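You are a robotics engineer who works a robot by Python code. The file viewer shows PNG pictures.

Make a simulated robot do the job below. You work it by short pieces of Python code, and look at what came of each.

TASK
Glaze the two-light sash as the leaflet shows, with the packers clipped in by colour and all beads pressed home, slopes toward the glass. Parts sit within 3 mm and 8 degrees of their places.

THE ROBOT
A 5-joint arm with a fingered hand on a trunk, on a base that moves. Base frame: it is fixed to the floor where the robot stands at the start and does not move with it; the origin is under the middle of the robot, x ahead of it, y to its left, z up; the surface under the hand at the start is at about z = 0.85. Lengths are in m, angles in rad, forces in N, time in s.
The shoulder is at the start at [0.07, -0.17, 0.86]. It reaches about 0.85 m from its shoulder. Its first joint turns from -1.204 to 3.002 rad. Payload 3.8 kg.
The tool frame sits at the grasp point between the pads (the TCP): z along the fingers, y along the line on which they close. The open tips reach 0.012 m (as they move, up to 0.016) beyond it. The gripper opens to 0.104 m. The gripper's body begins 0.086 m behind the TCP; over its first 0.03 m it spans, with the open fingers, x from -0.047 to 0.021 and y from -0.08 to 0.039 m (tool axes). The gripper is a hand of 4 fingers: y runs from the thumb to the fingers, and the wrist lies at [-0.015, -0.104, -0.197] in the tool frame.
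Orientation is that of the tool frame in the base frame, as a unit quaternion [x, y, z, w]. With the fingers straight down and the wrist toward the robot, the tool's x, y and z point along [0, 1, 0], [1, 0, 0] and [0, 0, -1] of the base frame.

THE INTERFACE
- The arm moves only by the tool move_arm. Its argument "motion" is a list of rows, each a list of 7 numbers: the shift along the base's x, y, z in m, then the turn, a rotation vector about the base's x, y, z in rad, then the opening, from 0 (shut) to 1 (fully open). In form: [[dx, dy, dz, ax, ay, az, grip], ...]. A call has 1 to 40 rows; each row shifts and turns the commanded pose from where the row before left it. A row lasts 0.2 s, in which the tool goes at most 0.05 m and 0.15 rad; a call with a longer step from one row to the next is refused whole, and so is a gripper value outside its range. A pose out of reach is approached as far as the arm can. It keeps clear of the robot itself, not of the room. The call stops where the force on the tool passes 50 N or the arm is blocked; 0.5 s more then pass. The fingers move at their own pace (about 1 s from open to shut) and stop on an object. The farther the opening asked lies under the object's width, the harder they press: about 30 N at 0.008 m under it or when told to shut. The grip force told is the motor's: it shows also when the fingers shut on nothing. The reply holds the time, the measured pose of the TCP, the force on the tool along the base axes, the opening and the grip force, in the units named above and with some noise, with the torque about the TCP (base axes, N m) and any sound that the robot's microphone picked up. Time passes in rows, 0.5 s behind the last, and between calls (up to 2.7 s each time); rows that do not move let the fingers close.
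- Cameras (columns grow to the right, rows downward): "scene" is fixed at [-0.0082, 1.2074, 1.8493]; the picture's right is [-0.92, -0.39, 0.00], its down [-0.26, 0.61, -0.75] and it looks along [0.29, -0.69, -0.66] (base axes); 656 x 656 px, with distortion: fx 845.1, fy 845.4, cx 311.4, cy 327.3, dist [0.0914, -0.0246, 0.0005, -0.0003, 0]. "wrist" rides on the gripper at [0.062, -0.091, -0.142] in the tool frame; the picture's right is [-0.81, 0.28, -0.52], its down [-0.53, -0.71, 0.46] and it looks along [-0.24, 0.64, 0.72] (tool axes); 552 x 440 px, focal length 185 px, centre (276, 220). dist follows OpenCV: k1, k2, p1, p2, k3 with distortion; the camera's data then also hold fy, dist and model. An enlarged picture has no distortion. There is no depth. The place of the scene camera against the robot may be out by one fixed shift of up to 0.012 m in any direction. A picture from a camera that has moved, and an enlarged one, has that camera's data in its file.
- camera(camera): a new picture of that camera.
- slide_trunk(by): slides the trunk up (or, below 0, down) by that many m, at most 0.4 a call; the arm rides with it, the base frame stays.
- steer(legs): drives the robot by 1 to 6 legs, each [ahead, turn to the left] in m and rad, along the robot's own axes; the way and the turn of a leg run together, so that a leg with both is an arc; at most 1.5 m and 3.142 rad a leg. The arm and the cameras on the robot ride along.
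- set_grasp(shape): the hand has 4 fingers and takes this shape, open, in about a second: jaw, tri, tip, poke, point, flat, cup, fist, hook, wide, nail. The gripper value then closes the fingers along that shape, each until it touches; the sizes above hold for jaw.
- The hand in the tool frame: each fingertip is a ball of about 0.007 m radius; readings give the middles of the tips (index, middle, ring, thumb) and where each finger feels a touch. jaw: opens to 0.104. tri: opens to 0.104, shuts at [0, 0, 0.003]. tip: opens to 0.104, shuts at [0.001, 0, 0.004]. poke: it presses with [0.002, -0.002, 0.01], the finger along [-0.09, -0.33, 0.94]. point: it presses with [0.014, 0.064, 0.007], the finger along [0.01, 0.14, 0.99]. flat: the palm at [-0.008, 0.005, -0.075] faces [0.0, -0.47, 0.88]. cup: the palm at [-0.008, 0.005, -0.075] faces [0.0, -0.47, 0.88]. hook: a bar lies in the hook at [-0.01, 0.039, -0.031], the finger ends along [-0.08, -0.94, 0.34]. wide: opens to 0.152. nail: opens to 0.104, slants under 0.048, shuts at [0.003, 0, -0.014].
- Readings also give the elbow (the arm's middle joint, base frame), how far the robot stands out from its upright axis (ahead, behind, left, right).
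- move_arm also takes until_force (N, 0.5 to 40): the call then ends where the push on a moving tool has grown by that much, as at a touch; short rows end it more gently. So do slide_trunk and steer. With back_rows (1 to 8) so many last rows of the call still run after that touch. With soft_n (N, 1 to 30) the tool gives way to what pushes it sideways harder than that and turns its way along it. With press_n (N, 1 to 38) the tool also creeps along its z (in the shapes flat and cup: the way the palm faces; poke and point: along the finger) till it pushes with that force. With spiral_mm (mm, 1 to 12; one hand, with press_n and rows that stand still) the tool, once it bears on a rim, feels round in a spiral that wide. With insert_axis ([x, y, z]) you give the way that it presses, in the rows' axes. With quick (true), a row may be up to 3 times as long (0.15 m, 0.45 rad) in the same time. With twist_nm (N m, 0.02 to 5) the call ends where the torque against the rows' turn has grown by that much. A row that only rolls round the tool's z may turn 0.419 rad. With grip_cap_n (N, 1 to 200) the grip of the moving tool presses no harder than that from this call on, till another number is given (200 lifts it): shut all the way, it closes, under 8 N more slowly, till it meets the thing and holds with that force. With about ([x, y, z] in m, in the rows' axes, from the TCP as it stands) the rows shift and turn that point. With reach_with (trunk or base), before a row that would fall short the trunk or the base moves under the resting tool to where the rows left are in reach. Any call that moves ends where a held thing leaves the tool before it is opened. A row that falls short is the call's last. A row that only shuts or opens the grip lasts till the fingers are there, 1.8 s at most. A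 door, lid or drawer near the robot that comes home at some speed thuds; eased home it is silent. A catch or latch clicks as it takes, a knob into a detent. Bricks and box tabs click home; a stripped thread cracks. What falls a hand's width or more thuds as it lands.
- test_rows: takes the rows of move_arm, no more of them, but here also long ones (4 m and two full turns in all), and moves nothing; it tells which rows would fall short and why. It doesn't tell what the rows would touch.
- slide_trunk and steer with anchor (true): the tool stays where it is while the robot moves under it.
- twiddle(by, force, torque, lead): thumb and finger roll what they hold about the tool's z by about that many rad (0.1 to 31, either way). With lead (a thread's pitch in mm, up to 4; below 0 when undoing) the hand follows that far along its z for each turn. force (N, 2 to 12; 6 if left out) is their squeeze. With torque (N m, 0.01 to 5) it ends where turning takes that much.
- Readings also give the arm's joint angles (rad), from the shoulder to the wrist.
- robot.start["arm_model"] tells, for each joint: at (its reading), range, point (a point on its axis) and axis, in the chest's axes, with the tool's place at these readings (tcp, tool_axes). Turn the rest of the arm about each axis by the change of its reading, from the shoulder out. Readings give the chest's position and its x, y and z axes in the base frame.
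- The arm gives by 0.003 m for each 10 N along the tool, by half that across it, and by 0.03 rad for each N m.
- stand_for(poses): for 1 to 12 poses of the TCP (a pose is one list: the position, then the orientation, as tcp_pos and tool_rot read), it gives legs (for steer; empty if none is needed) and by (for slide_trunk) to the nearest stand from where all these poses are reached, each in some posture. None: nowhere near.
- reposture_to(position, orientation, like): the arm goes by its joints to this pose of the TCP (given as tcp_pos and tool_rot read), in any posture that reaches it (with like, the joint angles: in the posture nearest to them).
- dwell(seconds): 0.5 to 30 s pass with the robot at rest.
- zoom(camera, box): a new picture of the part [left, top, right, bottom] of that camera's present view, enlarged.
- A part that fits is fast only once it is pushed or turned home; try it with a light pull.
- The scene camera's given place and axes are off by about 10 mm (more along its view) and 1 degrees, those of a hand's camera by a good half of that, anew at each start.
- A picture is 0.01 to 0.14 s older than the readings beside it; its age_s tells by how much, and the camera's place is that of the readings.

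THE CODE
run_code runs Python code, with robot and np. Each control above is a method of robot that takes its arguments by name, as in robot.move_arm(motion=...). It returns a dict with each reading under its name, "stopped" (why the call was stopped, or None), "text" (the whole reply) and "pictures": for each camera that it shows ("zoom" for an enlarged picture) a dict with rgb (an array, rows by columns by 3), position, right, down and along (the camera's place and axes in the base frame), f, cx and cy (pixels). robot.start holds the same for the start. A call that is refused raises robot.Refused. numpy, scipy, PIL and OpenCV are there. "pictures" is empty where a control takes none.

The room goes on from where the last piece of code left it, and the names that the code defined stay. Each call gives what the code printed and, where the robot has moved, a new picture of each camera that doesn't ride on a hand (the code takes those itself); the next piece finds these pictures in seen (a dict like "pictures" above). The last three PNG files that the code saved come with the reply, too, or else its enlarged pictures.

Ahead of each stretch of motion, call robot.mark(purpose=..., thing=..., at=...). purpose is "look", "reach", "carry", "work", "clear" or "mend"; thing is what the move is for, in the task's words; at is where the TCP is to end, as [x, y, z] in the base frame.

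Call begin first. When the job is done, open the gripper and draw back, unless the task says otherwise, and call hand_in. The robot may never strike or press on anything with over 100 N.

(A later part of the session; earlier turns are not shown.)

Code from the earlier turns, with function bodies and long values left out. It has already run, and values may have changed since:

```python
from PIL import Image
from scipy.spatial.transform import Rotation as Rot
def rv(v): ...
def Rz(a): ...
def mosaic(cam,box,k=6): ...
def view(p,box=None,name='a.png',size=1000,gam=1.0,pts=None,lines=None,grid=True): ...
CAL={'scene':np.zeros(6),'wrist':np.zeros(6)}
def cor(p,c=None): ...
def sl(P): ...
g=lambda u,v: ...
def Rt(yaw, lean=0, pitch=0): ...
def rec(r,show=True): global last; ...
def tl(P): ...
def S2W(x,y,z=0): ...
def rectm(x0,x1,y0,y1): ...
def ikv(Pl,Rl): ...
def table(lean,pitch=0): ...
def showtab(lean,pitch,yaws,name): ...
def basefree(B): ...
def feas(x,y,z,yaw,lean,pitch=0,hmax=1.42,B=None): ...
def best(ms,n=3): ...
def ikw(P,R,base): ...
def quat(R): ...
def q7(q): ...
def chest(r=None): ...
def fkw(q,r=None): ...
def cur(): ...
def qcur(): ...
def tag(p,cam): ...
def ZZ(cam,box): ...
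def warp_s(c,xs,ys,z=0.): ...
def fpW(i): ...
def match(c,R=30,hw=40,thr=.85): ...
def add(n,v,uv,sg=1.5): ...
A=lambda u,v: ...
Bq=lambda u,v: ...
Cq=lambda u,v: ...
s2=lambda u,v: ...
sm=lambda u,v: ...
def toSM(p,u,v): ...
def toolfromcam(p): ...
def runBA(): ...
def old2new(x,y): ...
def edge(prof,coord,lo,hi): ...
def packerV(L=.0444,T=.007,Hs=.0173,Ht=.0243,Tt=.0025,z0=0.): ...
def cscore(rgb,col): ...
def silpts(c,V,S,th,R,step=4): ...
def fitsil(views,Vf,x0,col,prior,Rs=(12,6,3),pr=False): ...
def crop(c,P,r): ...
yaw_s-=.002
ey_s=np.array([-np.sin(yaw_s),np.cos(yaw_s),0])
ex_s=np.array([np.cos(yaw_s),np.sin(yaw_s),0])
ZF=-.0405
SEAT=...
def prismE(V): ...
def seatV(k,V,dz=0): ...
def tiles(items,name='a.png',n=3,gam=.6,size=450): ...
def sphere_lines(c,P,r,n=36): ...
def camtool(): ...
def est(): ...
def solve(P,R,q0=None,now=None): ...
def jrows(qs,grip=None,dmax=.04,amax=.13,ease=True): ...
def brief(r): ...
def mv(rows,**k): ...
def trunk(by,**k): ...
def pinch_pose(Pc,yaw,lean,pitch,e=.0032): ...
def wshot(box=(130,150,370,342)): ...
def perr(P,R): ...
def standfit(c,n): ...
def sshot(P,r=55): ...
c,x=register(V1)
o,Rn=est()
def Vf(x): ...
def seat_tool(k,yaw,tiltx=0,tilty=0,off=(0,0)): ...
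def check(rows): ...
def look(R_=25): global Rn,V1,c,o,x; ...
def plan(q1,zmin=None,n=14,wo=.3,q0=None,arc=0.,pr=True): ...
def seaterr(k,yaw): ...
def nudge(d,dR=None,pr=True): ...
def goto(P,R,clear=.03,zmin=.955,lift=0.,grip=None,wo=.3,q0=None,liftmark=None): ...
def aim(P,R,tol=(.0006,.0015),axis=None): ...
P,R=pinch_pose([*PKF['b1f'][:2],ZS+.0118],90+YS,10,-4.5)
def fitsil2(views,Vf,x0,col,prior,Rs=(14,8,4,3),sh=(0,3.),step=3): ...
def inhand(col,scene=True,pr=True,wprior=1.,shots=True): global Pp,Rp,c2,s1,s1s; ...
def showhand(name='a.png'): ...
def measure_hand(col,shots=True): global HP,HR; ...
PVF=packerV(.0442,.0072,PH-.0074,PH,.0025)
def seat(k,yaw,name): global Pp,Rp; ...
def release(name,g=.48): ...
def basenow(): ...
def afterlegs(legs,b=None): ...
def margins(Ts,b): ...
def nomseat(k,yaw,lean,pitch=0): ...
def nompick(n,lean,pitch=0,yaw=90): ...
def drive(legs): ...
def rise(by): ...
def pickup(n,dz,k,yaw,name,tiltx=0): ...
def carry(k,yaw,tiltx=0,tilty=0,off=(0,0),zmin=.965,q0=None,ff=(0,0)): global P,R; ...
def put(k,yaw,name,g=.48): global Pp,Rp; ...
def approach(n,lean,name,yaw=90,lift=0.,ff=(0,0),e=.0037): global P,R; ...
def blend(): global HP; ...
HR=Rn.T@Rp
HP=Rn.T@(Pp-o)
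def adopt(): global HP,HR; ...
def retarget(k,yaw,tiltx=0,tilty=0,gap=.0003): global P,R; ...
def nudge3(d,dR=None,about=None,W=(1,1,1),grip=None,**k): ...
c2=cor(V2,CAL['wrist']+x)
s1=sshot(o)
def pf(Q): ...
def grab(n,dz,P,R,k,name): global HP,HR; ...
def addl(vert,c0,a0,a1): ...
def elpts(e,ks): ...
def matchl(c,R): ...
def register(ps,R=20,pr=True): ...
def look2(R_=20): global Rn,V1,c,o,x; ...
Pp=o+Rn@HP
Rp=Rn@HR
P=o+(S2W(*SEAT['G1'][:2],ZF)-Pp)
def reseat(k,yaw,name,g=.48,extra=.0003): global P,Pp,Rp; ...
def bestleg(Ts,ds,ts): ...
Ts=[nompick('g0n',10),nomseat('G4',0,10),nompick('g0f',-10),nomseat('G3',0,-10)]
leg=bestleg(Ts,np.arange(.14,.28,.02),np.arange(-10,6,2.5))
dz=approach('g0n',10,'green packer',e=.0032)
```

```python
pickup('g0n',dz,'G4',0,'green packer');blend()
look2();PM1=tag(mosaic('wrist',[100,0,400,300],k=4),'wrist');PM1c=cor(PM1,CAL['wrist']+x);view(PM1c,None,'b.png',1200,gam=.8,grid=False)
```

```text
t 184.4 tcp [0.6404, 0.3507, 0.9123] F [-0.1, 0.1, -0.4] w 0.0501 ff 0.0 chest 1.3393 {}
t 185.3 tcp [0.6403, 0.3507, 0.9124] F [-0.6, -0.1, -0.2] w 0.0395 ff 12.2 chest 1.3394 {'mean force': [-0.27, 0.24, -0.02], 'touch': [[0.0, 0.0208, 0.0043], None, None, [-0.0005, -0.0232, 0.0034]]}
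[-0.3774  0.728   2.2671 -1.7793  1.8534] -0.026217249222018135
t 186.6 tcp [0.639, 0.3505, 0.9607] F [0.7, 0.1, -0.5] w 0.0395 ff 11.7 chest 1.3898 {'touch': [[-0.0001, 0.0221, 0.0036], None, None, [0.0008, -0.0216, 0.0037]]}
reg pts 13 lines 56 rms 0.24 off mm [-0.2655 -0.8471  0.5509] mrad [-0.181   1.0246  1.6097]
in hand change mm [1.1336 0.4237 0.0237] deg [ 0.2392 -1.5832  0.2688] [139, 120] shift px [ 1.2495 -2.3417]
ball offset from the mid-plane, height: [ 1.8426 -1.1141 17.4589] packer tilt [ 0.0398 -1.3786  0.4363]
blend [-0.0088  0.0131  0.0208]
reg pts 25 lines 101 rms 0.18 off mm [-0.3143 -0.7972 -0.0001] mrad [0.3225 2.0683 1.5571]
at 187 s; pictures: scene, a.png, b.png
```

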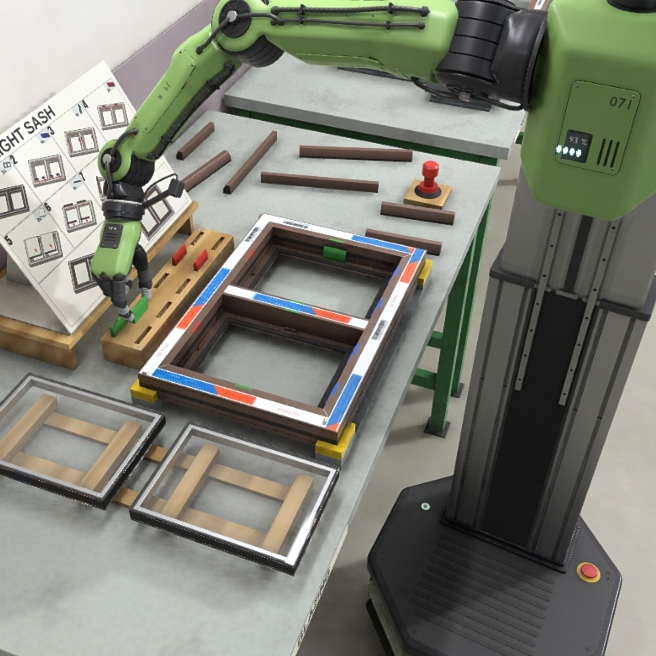

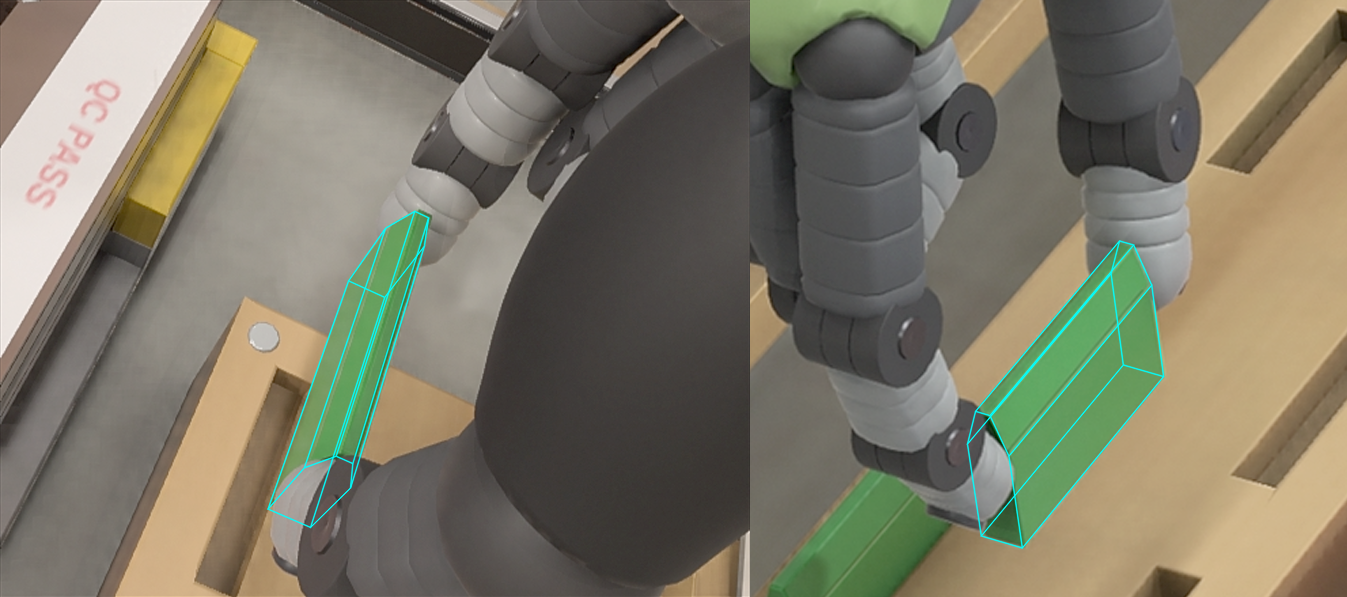

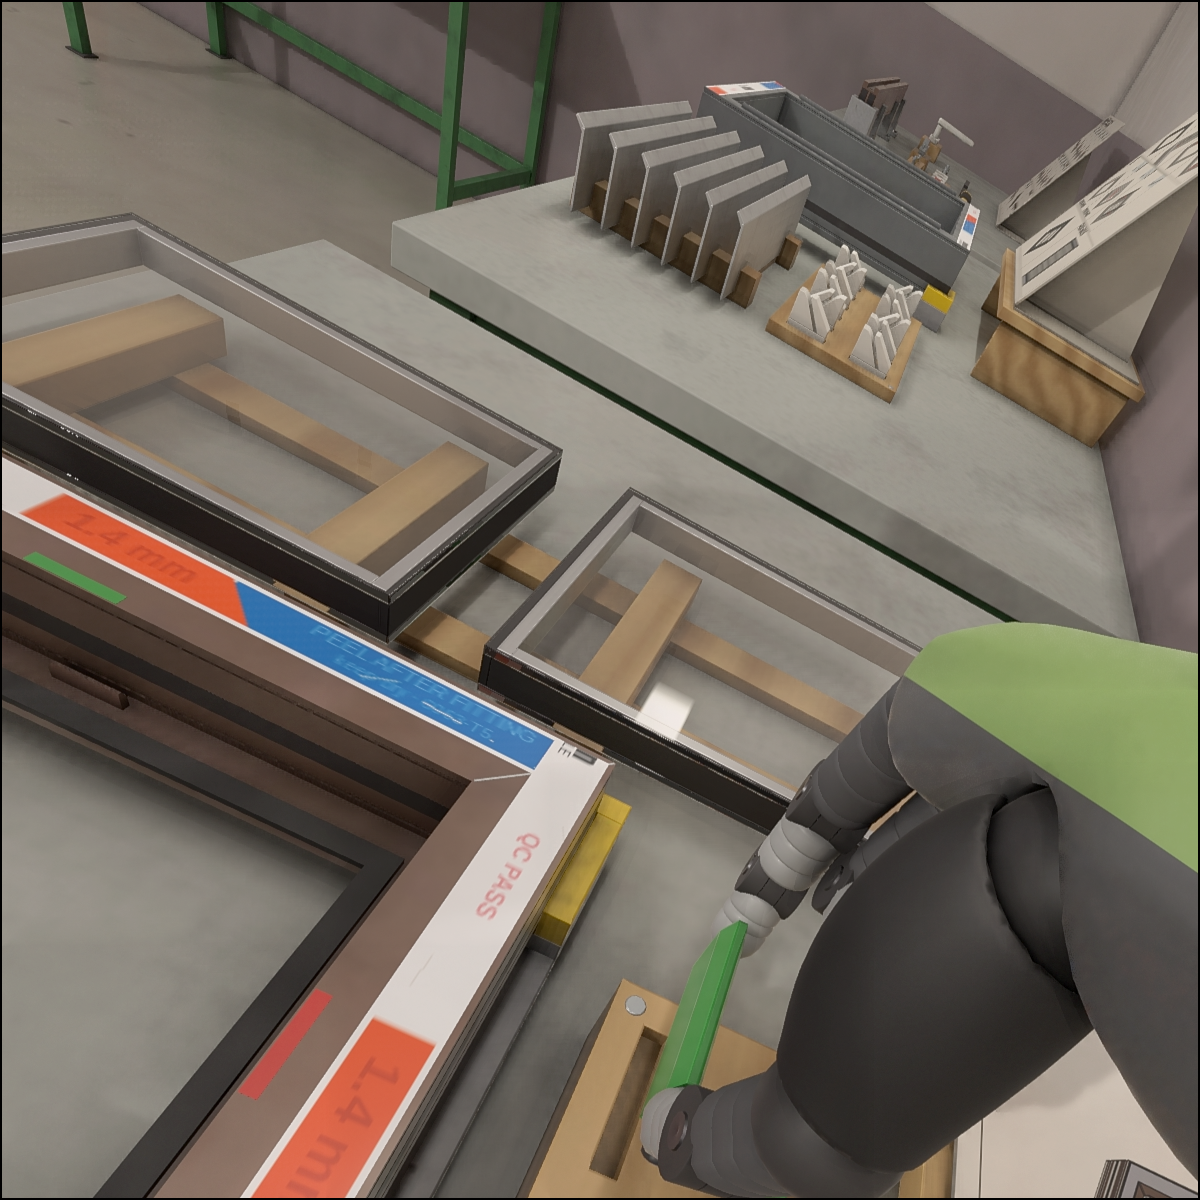

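```python
def carry(k,yaw,col,tiltx=0,tilty=0,gap=-.0002,zmin=.965,q0=None,ff=(0,0)):
    global P,R
    a=np.radians(SEAT[k][2]);off=gap*np.array([np.cos(a),np.sin(a)])
    P,R=seat_tool(k,yaw,tiltx=tiltx,tilty=tilty,off=off)
    goto(P+[ff[0],ff[1],0],R,clear=.047,zmin=zmin,q0=q0)
    o_,R_=est()
    if o_[2]-P[2]>.07: trunk(-(o_[2]-P[2]-.049))
    for it in range(2):
        look2();inhand(col);adopt();e=seaterr(k,yaw);P,R=seat_tool(k,yaw,tiltx=tiltx,tilty=tilty,off=off)
        lat=e[0]*np.cos(a)+e[1]*np.sin(a);al=-e[0]*np.sin(a)+e[1]*np.cos(a);dR=Rot.from_matrix(R@Rn.T).as_rotvec()
        if -.0009<lat<.0006 and abs(al)<.0012 and abs(dR[2])<.035: break
        if it==0: nudge3((P+R@HP-Pp)*[1,1,0],dR=rv(dR*[0,0,.6]),about=HP)
    P=o+(S2W(*SEAT[k][:2],ZF)-Pp);showhand('b.png')
carry('G4',0,'g',tilty=3,ff=(.001,0))
```

```text
plan: turn-off 7.5 deg, max tilt 14.7, zmin 0.965, step max 0.19 mean 0.17, side 0.094
t 190.4 tcp [0.4212, 0.4041, 0.9799] F [-0.4, 0.6, -0.8] w 0.0394 ff 12.1 chest 1.3899 {'touch': [[-0.0002, 0.0223, 0.0033], None, None, [0.0001, -0.0223, 0.0029]]}
t 191.2 tcp [0.421, 0.4043, 0.9471] F [0.6, -0.2, 0.3] w 0.0394 ff 12.2 chest 1.3580 {'touch': [[0.0003, 0.0216, 0.0035], None, None, [0.0005, -0.0222, 0.0028]]}
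reg pts 13 lines 67 rms 0.52 off mm [-0.4353  1.1121  0.4072] mrad [ 0.3084  0.1664 -0.0811]
in hand change mm [ 0.9873  0.0646 -0.275 ] deg [-1.412  -0.4951 -1.4694] [76, 151] shift px [ 1.6872 -3.6328]
packer vs seat (sash frame) mm [ 0.6249  0.3112 49.2462] deg [-1.4305  2.505  -1.5814]
at 191 s; pictures: scene, b.png
```

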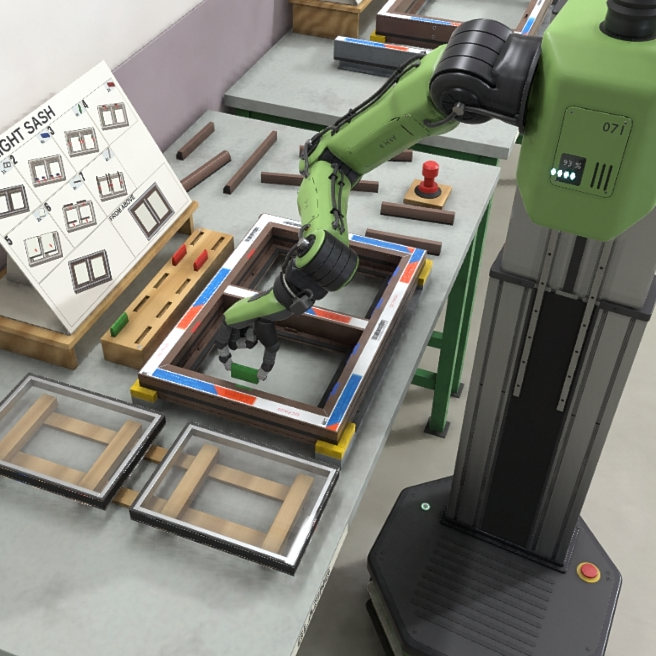

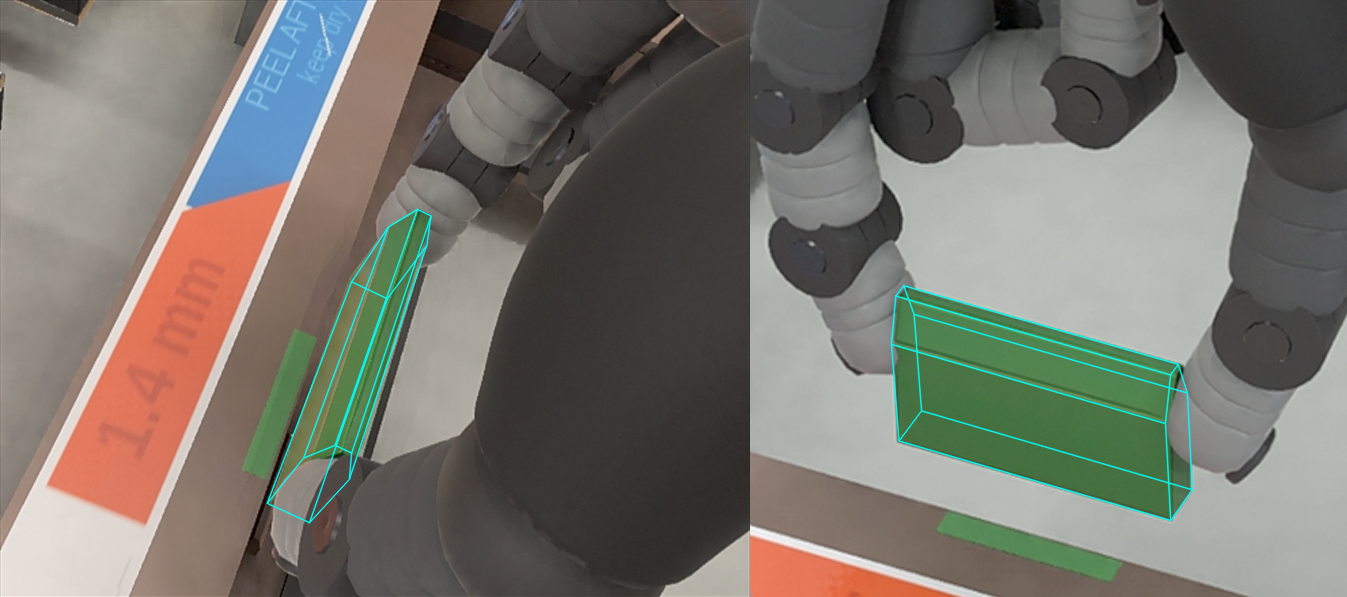

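```python
ok=put('G4',0,'green packer')
if ok: dz=approach('g0f',-10,'green packer',lift=.055,e=.0017)
```

```text
packer vs seat (sash frame) mm [ 0.6249  0.3112 49.2462] deg [-1.4305  2.505  -1.5814]
t 195.3 tcp [0.4207, 0.404, 0.8989] F [1.6, 0.2, 2.4] w 0.0377 ff 11.9 chest 1.3081 {'stopped': 'the force on the tool changed by as much as was asked; the commanded pose is now the measured one', 'touch': [[0.0, 0.0219, 0.0037], None, None, [0.0007, -0.0235, 0.0029]], 'heard': 'snap'}
reg pts 9 lines 55 rms 0.12 off mm [-0.6585  2.145   0.4111] mrad [ 0.25   -0.5799 -0.3198]
packer vs seat (sash frame) mm [ 0.3378  0.0002 -0.8882] deg [-1.3595  2.4859 -1.4668]
snapped
t 196.6 tcp [0.4225, 0.4035, 0.8969] F [-0.3, 0.3, 0.3] w 0.0497 ff 0.1 chest 1.3081 {'mean force': [0.19, -0.09, 1.09]}
t 198.2 tcp [0.4211, 0.4039, 0.9903] F [0.1, -0.4, -0.2] w 0.0501 ff 0.1 chest 1.4004 {}
plan: turn-off 5.7 deg, max tilt 13.2, zmin 0.942, step max 0.17 mean 0.14, side 0.058
t 202.1 tcp [0.6785, 0.3522, 0.944] F [-0.9, 1.0, 0.9] w 0.0501 ff 0.1 chest 1.4005 {}
reg pts 9 lines 34 rms 0.19 off mm [-1.3115 -0.2047 -0.5403] mrad [0.0816 0.316  1.5267]
err mm [ 1.282  -0.55   31.7772] deg [0.0995 0.3358 0.2735]
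t 202.9 tcp [0.6766, 0.3531, 0.9419] F [-0.6, -0.4, -0.1] w 0.0501 ff 0.2 chest 1.4023 {}
reg pts 7 lines 33 rms 0.17 off mm [-0.2787 -0.6236 -0.4923] mrad [-0.21   -0.0173  0.2246]
err mm [-0.0641  0.7072 30.3953] deg [-0.036 -0.193 -0.096]
at 203 s; pictures: scene, a.png
```

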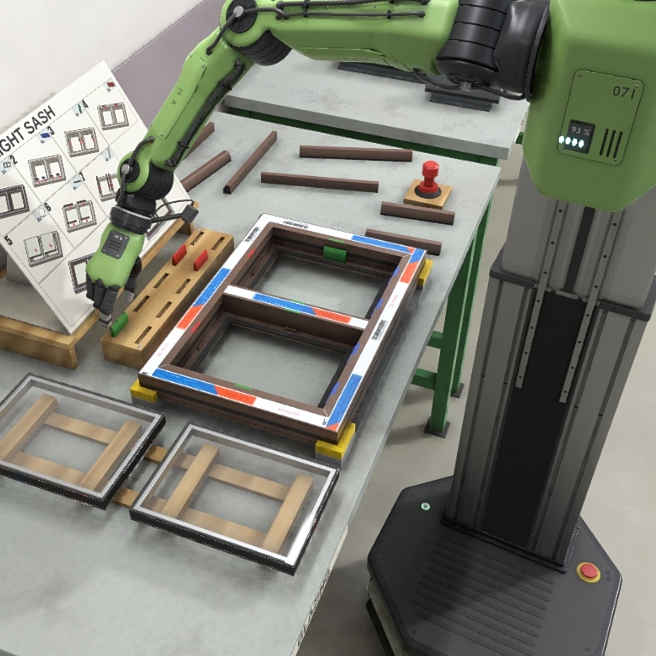

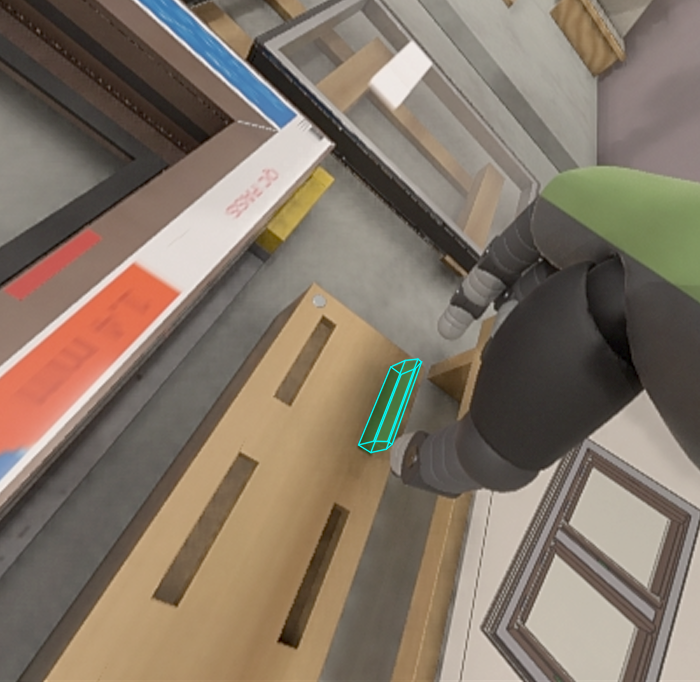

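```python
pickup('g0f',dz,'G3',0,'green packer');blend()
carry('G3',0,'g',tilty=-2,ff=(.001,0))
```

```text
t 205.2 tcp [0.6763, 0.3529, 0.911] F [0.2, 0.0, 0.2] w 0.0501 ff 0.0 chest 1.3715 {}
t 206.5 tcp [0.6763, 0.3527, 0.9111] F [-0.3, -0.4, 0.2] w 0.039 ff 12.1 chest 1.3718 {'mean force': [-0.05, -0.48, 0.13], 'touch': [[0.0002, 0.0205, 0.0039], None, None, [-0.0001, -0.0227, 0.0028]]}
[-0.7982  0.7898  2.2708 -1.7403  1.9241] 0.0027359656120989916
t 207.8 tcp [0.6779, 0.3538, 0.9649] F [0.7, -0.2, 0.4] w 0.0389 ff 12.3 chest 1.4260 {'touch': [[-0.0002, 0.0204, 0.0044], None, None, [0.0004, -0.0233, 0.0029]]}
reg pts 9 lines 37 rms 0.22 off mm [-2.0688 -0.1233  0.9167] mrad [0.1117 0.6926 0.2108]
in hand change mm [ 0.5851  0.8457 -0.2797] deg [-0.1723 -0.5147  0.0369] [139, 93] shift px [ 4.8466 -3.8965]
ball offset from the mid-plane, height: [-2.4983 -1.5347 17.7612] packer tilt [-0.2812 -0.5322  0.0676]
blend [ 0.5456 -0.7573 -1.2042]
plan: turn-off 8.6 deg, max tilt 18.9, zmin 0.951, step max 0.23 mean 0.15, side 0.061
t 211.4 tcp [0.4235, 0.2287, 0.9511] F [-0.4, -0.6, -0.9] w 0.0389 ff 12.4 chest 1.4264 {'touch': [[-0.0001, 0.0211, 0.0035], None, None, [0.0001, -0.023, 0.0031]]}
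reg pts 26 lines 131 rms 0.18 off mm [-0.6125  1.0137  0.1734] mrad [ 1.1857 -3.6653  1.3685]
in hand change mm [ 1.0811 -0.874  -0.9491] deg [-0.2997  0.3351 -0.2285] [131, 123] shift px [ 1.4638 -2.8182]
packer vs seat (sash frame) mm [ 0.7812 -2.4313 51.2651] deg [-0.1287 -1.707  -0.578 ]
turn given up (deg) [-0.0068  0.1802 -0.0368]
t 211.9 tcp [0.4229, 0.232, 0.9507] F [0.6, -0.2, -0.4] w 0.0389 ff 12.2 chest 1.4264 {'touch': [[-0.0006, 0.0208, 0.0042], None, None, [-0.0007, -0.0232, 0.0027]]}
reg pts 26 lines 127 rms 0.17 off mm [ 0.2075  1.9033 -0.7794] mrad [ 2.3432 -1.8746  2.1329]
in hand change mm [ 0.0374 -0.0512 -0.0987] deg [0.148  0.1243 0.1067] [137, 91] shift px [ 3.0839 -1.6472]
packer vs seat (sash frame) mm [ 0.0791  0.1627 51.2219] deg [-0.1482 -1.6625 -0.0202]
at 212 s; pictures: scene, a.png, b.png
```

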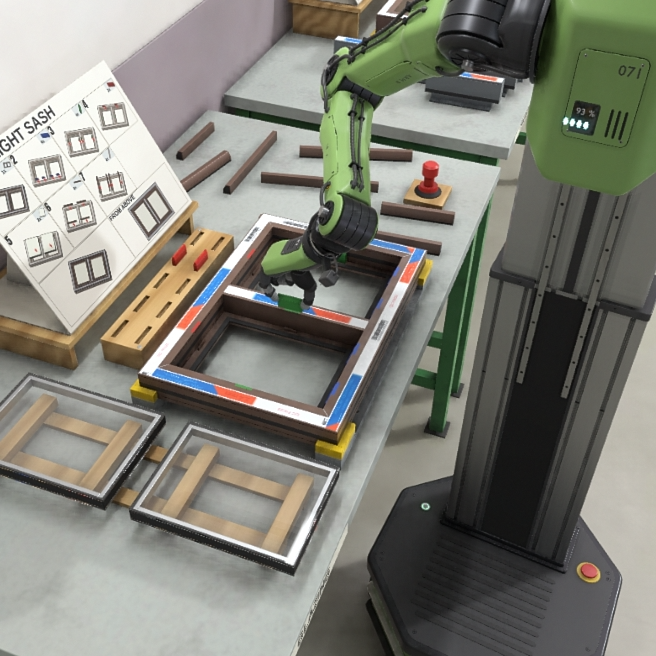

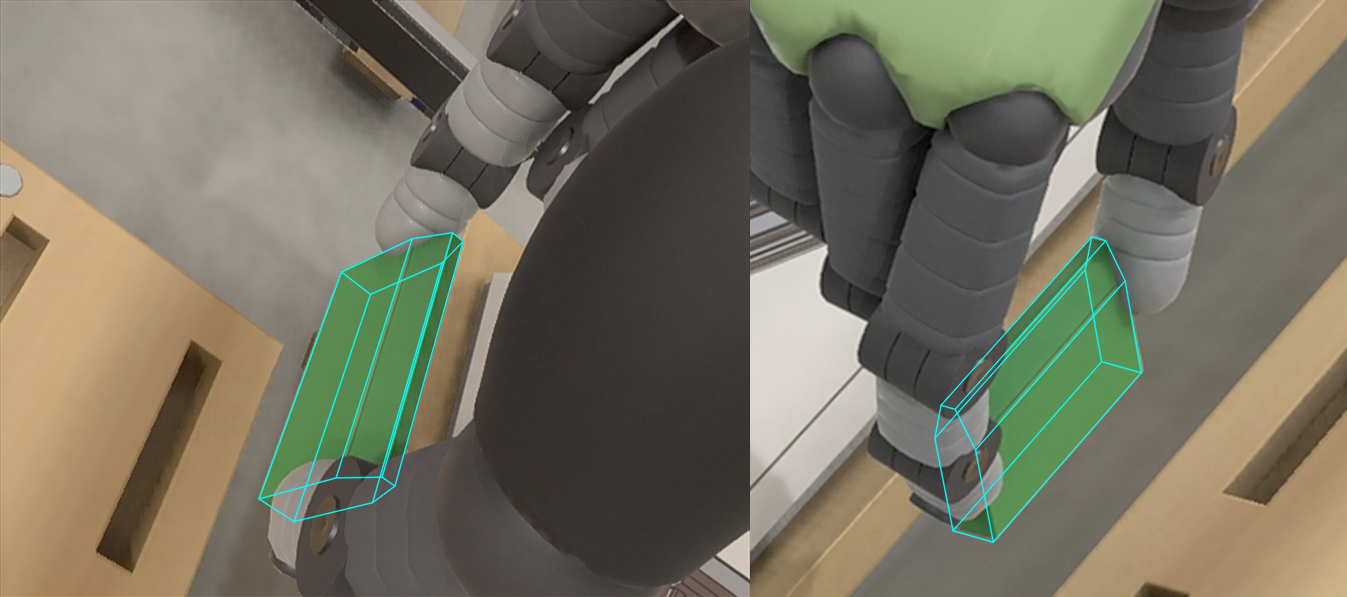

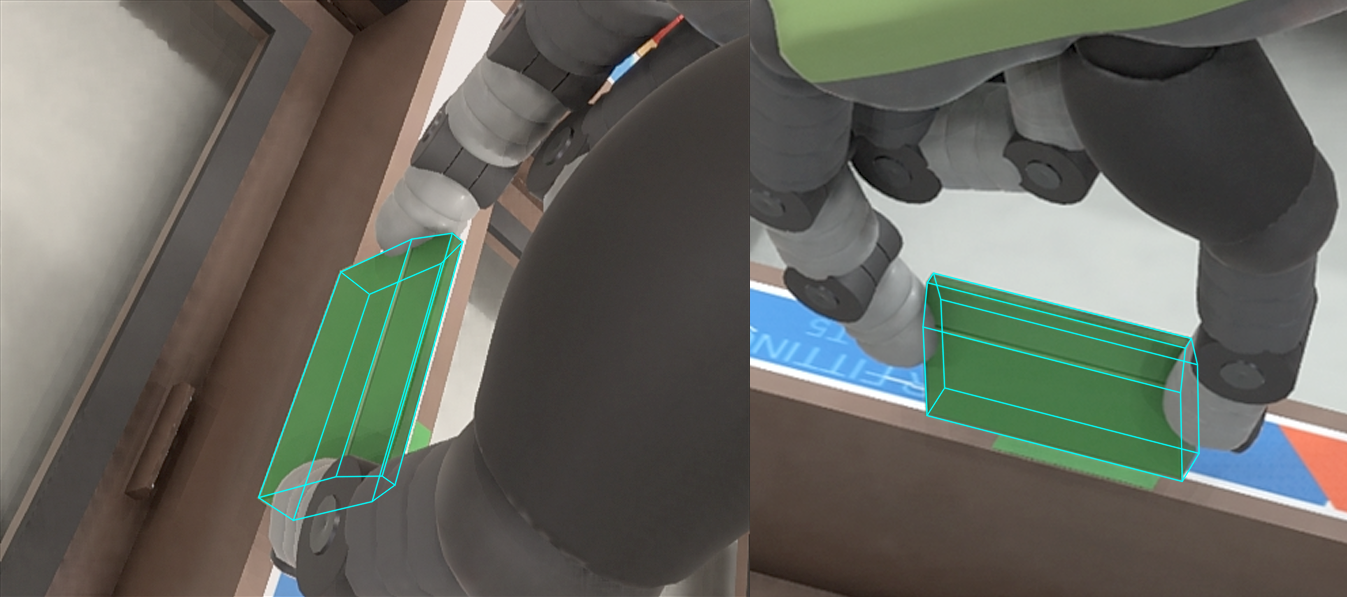

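```python
ok=put('G3',0,'green packer')
if ok:
    Ts=[nompick('rn',-10),nomseat('R1',90,-12),nompick('rf',-10),nomseat('R2',90,-12)]
    leg=bestleg(Ts,np.arange(-.3,-.14,.02),np.arange(-20,3,2.5))
```

```text
packer vs seat (sash frame) mm [ 0.0791  0.1627 51.2219] deg [-0.1482 -1.6625 -0.0202]
t 215.6 tcp [0.4224, 0.2327, 0.903] F [0.6, -0.6, 0.4] w 0.0389 ff 12.3 chest 1.3773 {'stopped': 'the force on the tool changed by as much as was asked; the commanded pose is now the measured one', 'touch': [[0.0001, 0.0226, 0.0044], None, None, [-0.0001, -0.0233, 0.002]]}
reg pts 12 lines 63 rms 0.36 off mm [-0.0803  1.3267 -0.8137] mrad [ 0.3253 -2.964   0.9071]
packer vs seat (sash frame) mm [0.3947 0.6532 3.5497] deg [-0.0913 -1.6873 -0.0402]
NO SNAP
at 216 s; pictures: scene, a.png
```

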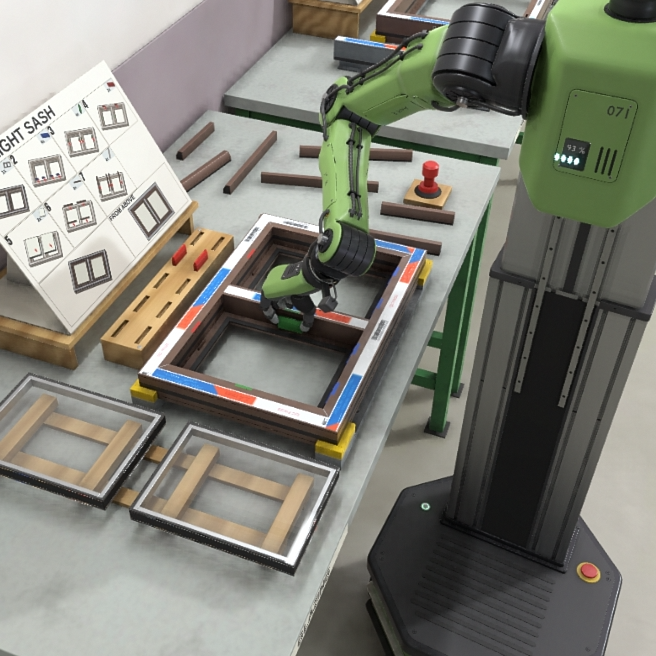

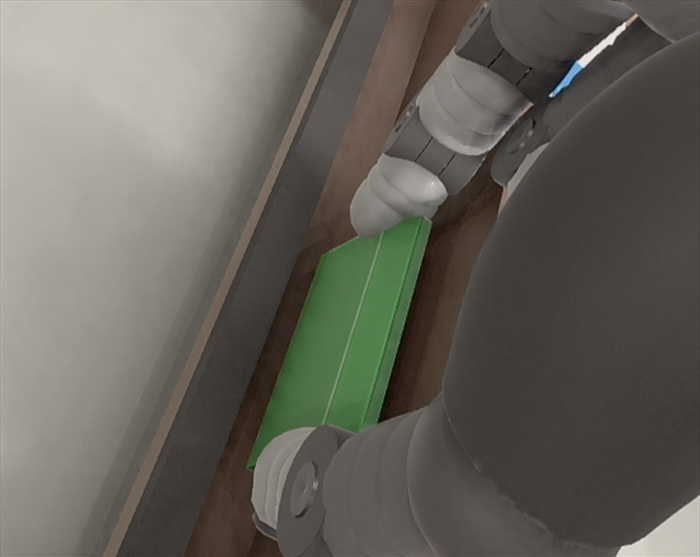

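```python
def seat(k,yaw,name,uf=8):
    global Pp,Rp
    robot.mark(purpose='work',thing=name,at=P.tolist())
    r=trunk(P[2]-o[2]-.0035,until_force=uf)
    look2();Pp=o+Rn@HP;Rp=Rn@HR;e=seaterr(k,yaw)
    V2=ZZ('wrist',[215,195,340,295]);view(V2,None,'a.png',700,gam=.6,grid=False)
    return 'snap' in str(r.get('heard')) and 'pop' not in str(r.get('heard'))
ok=seat('G3',0,'green packer');print(ok)
if ok:
    release('green packer')
    Ts=[nompick('rn',-10),nomseat('R1',90,-12),nompick('rf',-10),nomseat('R2',90,-12)]
    leg=bestleg(Ts,np.arange(-.3,-.14,.02),np.arange(-20,3,2.5))
```

```text
t 216.6 tcp [0.4226, 0.2332, 0.8979] F [1.1, -0.1, 5.0] w 0.0391 ff 12.5 chest 1.3743 {'touch': [[0.0001, 0.0224, 0.0039], None, None, [-0.0002, -0.0215, 0.0027]]}
reg pts 10 lines 47 rms 0.38 off mm [-0.0965  1.441  -0.4584] mrad [0.0492 0.0659 0.653 ]
packer vs seat (sash frame) mm [ 0.3376  0.8953 -2.0978] deg [-0.2453 -1.677  -0.1288]
False
at 217 s; pictures: scene, a.png
```

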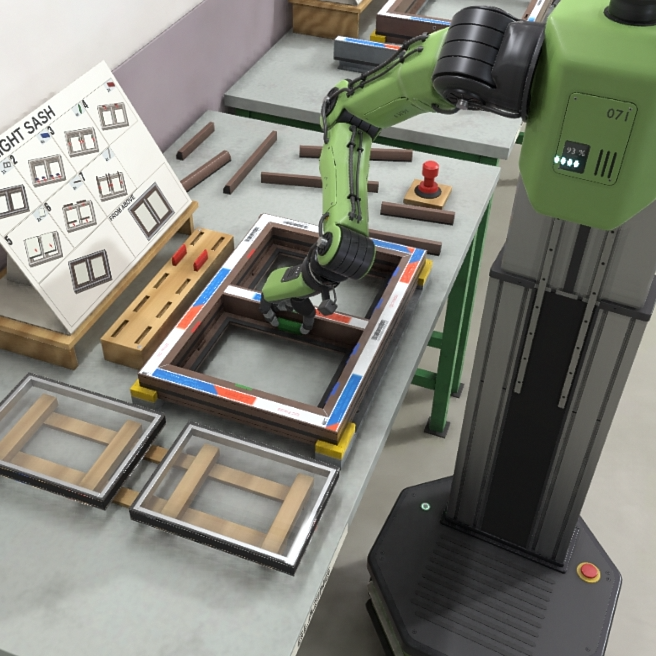

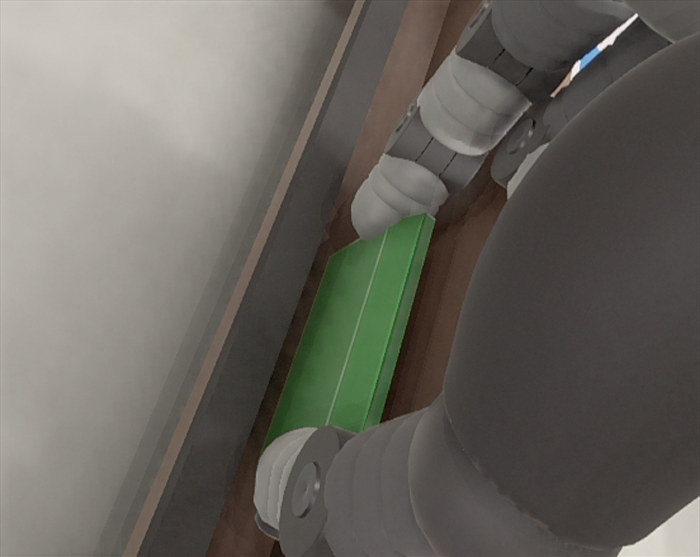

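```python
inhand('g',wprior=3);seaterr('G3',0);showhand('b.png')
E=prismE(seatV('G3',PVF));a=view(c2,None,None,750,gam=.6,grid=False,lines=E);b=view(s1,[200,200,460,460],None,a.shape[0],gam=.6,grid=False,lines=E);Image.fromarray(np.hstack([a,b[:a.shape[0]]])).save('a.png')
```

```text
in hand change mm [-0.2255  0.0274  1.7759] deg [ 0.1647 -5.8697  0.2048] [130, 118] shift px [ 0.5123 -0.5763]
packer vs seat (sash frame) mm [ 0.1638 -0.9112 -0.1738] deg [-0.0899 -7.5465  0.091 ]
at 217 s; pictures: b.png, a.png
```

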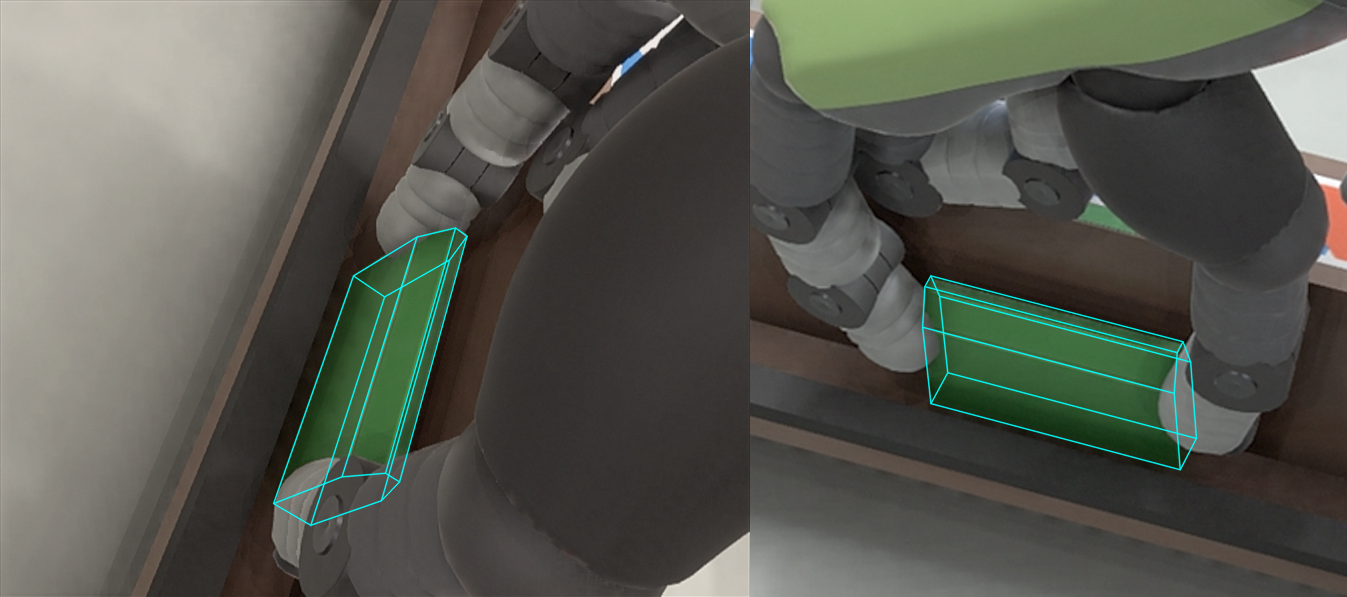

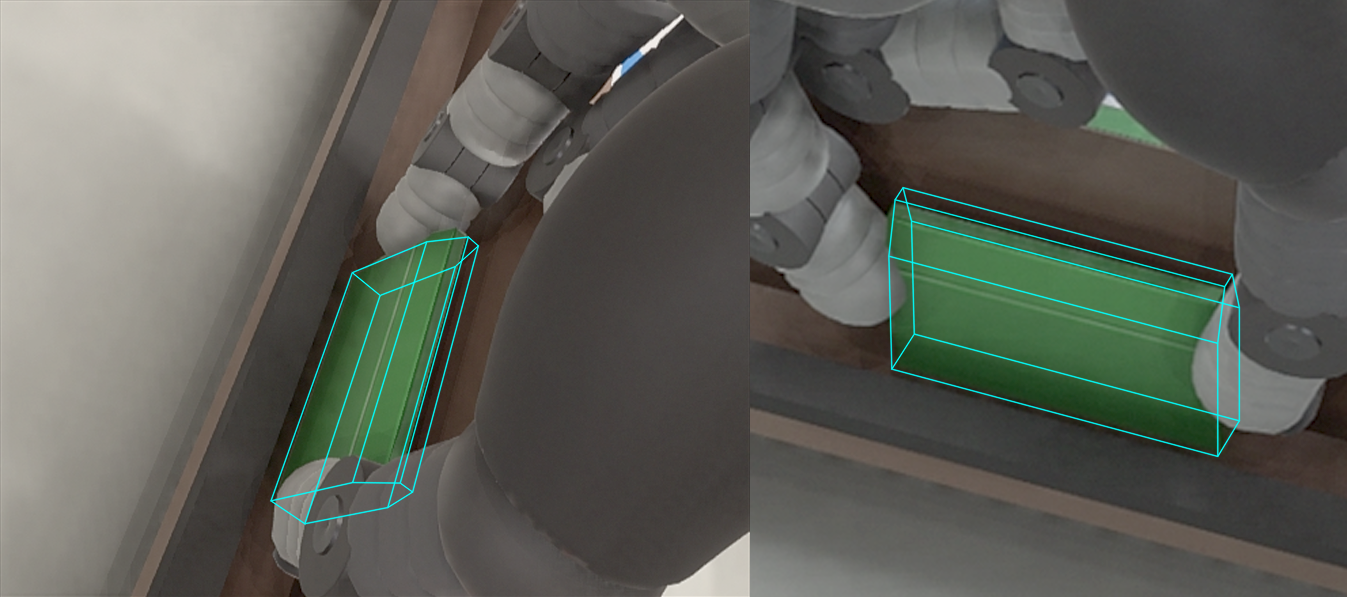

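```python
robot.mark(purpose='mend',thing='green packer',at=P.tolist())
adopt();r=nudge3(-ey_s*.002)
look2();inhand('g',wprior=3);seaterr('G3',0);showhand('b.png')
```

```text
turn given up (deg) [ 0.0012 -0.0233  0.0048]
t 217.1 tcp [0.4236, 0.2311, 0.8978] F [1.9, 0.1, 3.4] w 0.0392 ff 12.1 chest 1.3744 {'touch': [[-0.0002, 0.0224, 0.0042], None, None, [-0.0003, -0.022, 0.0028]], 'heard': 'snap'}
reg pts 10 lines 44 rms 0.29 off mm [-0.3435  2.0184  0.0048] mrad [0.4704 0.3826 1.0983]
in hand change mm [ 0.6613 -0.3011 -0.4285] deg [0.089  4.6988 0.1972] [137, 118] shift px [ 1.5465 -0.4756]
packer vs seat (sash frame) mm [ 0.8305 -0.8229 -0.5016] deg [-0.0549 -2.8888  0.2555]
at 217 s; pictures: scene, b.png
```

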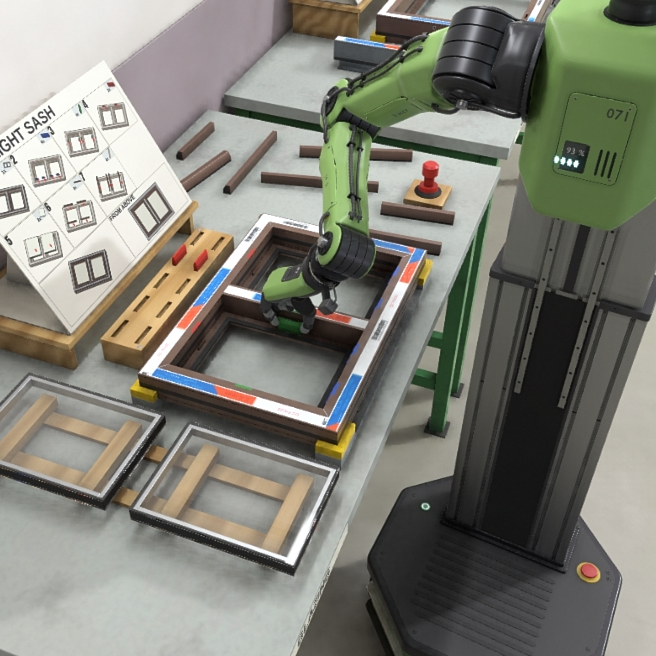

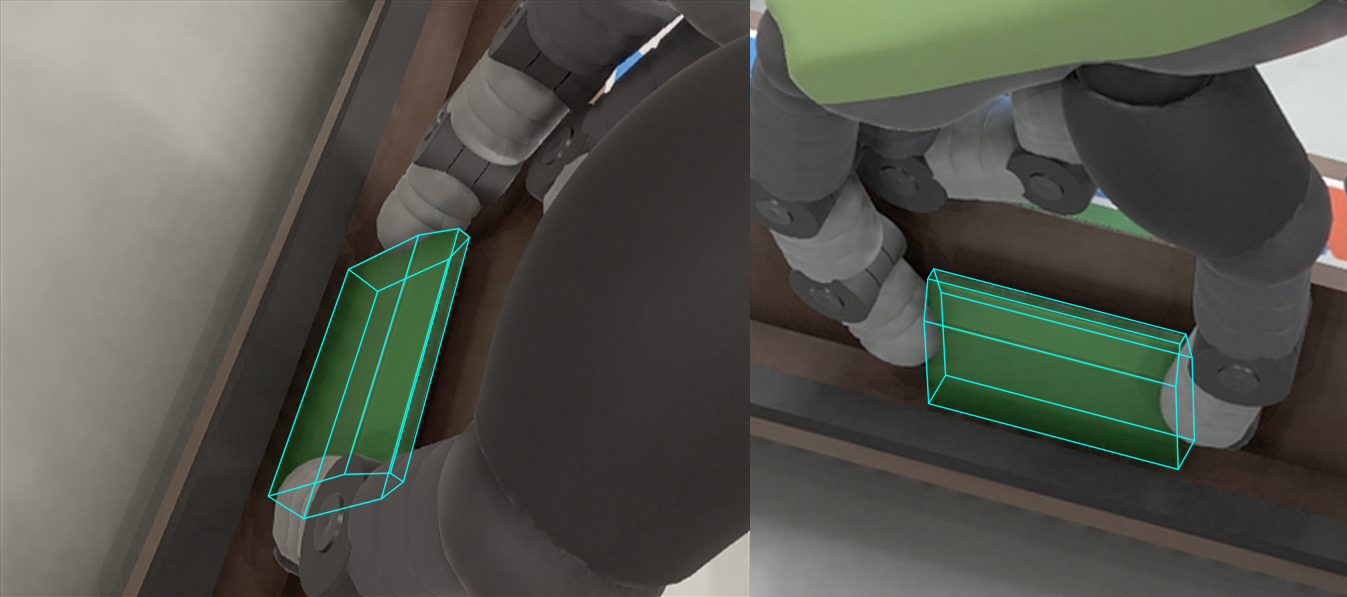

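```python
release('green packer')
Ts=[nompick('rn',-10),nomseat('R1',90,-11),nompick('rf',-10),nomseat('R2',90,-11)]
leg=bestleg(Ts,np.arange(-.3,-.14,.02),np.arange(-20,3,2.5))
rise(.05)
look2();s1=sshot(o);E=prismE(seatV('G3',PVF));view(s1,None,'b.png',800,gam=.6,grid=False,lines=E+prismE(seatV('G1',PVF)))
robot.mark(purpose='reach',thing='red packer',at=Ts[2][0].tolist())
drive([leg])
dz=approach('rf',-10,'red packer',e=.0018)
```

```text
t 219.2 tcp [0.4239, 0.2308, 0.898] F [1.1, -0.3, -0.1] w 0.0489 ff 0.0 chest 1.3744 {'mean force': [0.3, 0.05, 0.78]}
[[ 0.2497 -0.22   -0.1745 -0.0284 -0.1099  1.3175]
 [ 0.2485 -0.2    -0.1745 -0.0251 -0.0902  1.3175]
 [ 0.2467 -0.2    -0.2182 -0.0294 -0.0893  1.2738]]
t 220.4 tcp [0.4241, 0.2325, 0.9473] F [0.5, 0.4, 0.2] w 0.0495 ff 0.1 chest 1.4244 {}
reg pts 30 lines 144 rms 0.83 off mm [-0.5401  1.3013 -0.2275] mrad [ 2.0711 -0.6896  0.8995]
t 222.5 tcp [0.4015, -0.0616, 0.9475] F [-0.3, -0.2, 0.3] w 0.0495 ff 0.1 chest 1.4250 {}
base [-0.0293 -0.1124 75.4457]
plan: turn-off 4.1 deg, max tilt 10.9, zmin 0.955, step max 0.19 mean 0.16, side 0.008
t 226.3 tcp [0.6814, 0.1444, 1.0644] F [0.0, -0.1, -0.6] w 0.0495 ff 0.1 chest 1.4238 {}
t 228.0 tcp [0.6829, 0.144, 0.9601] F [0.3, -0.3, -0.4] w 0.0495 ff 0.1 chest 1.3197 {}
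reg pts 12 lines 73 rms 0.19 off mm [ 0.2307 -1.2083  0.5804] mrad [-0.1722  0.1157  1.0603]
err mm [ 2.3834  1.825  48.4734] deg [ 0.0943 -0.0575 -0.1854]
t 228.5 tcp [0.6808, 0.1416, 0.9566] F [-0.4, -0.4, -0.8] w 0.0495 ff 0.0 chest 1.3197 {}
reg pts 12 lines 73 rms 0.19 off mm [-0.1092 -1.0544 -0.037 ] mrad [-0.3776  0.0775  0.7153]
err mm [ 0.718  -0.4103 44.8532] deg [ 0.1467  0.0108 -0.1573]
at 229 s; pictures: scene, b.png, a.png
```

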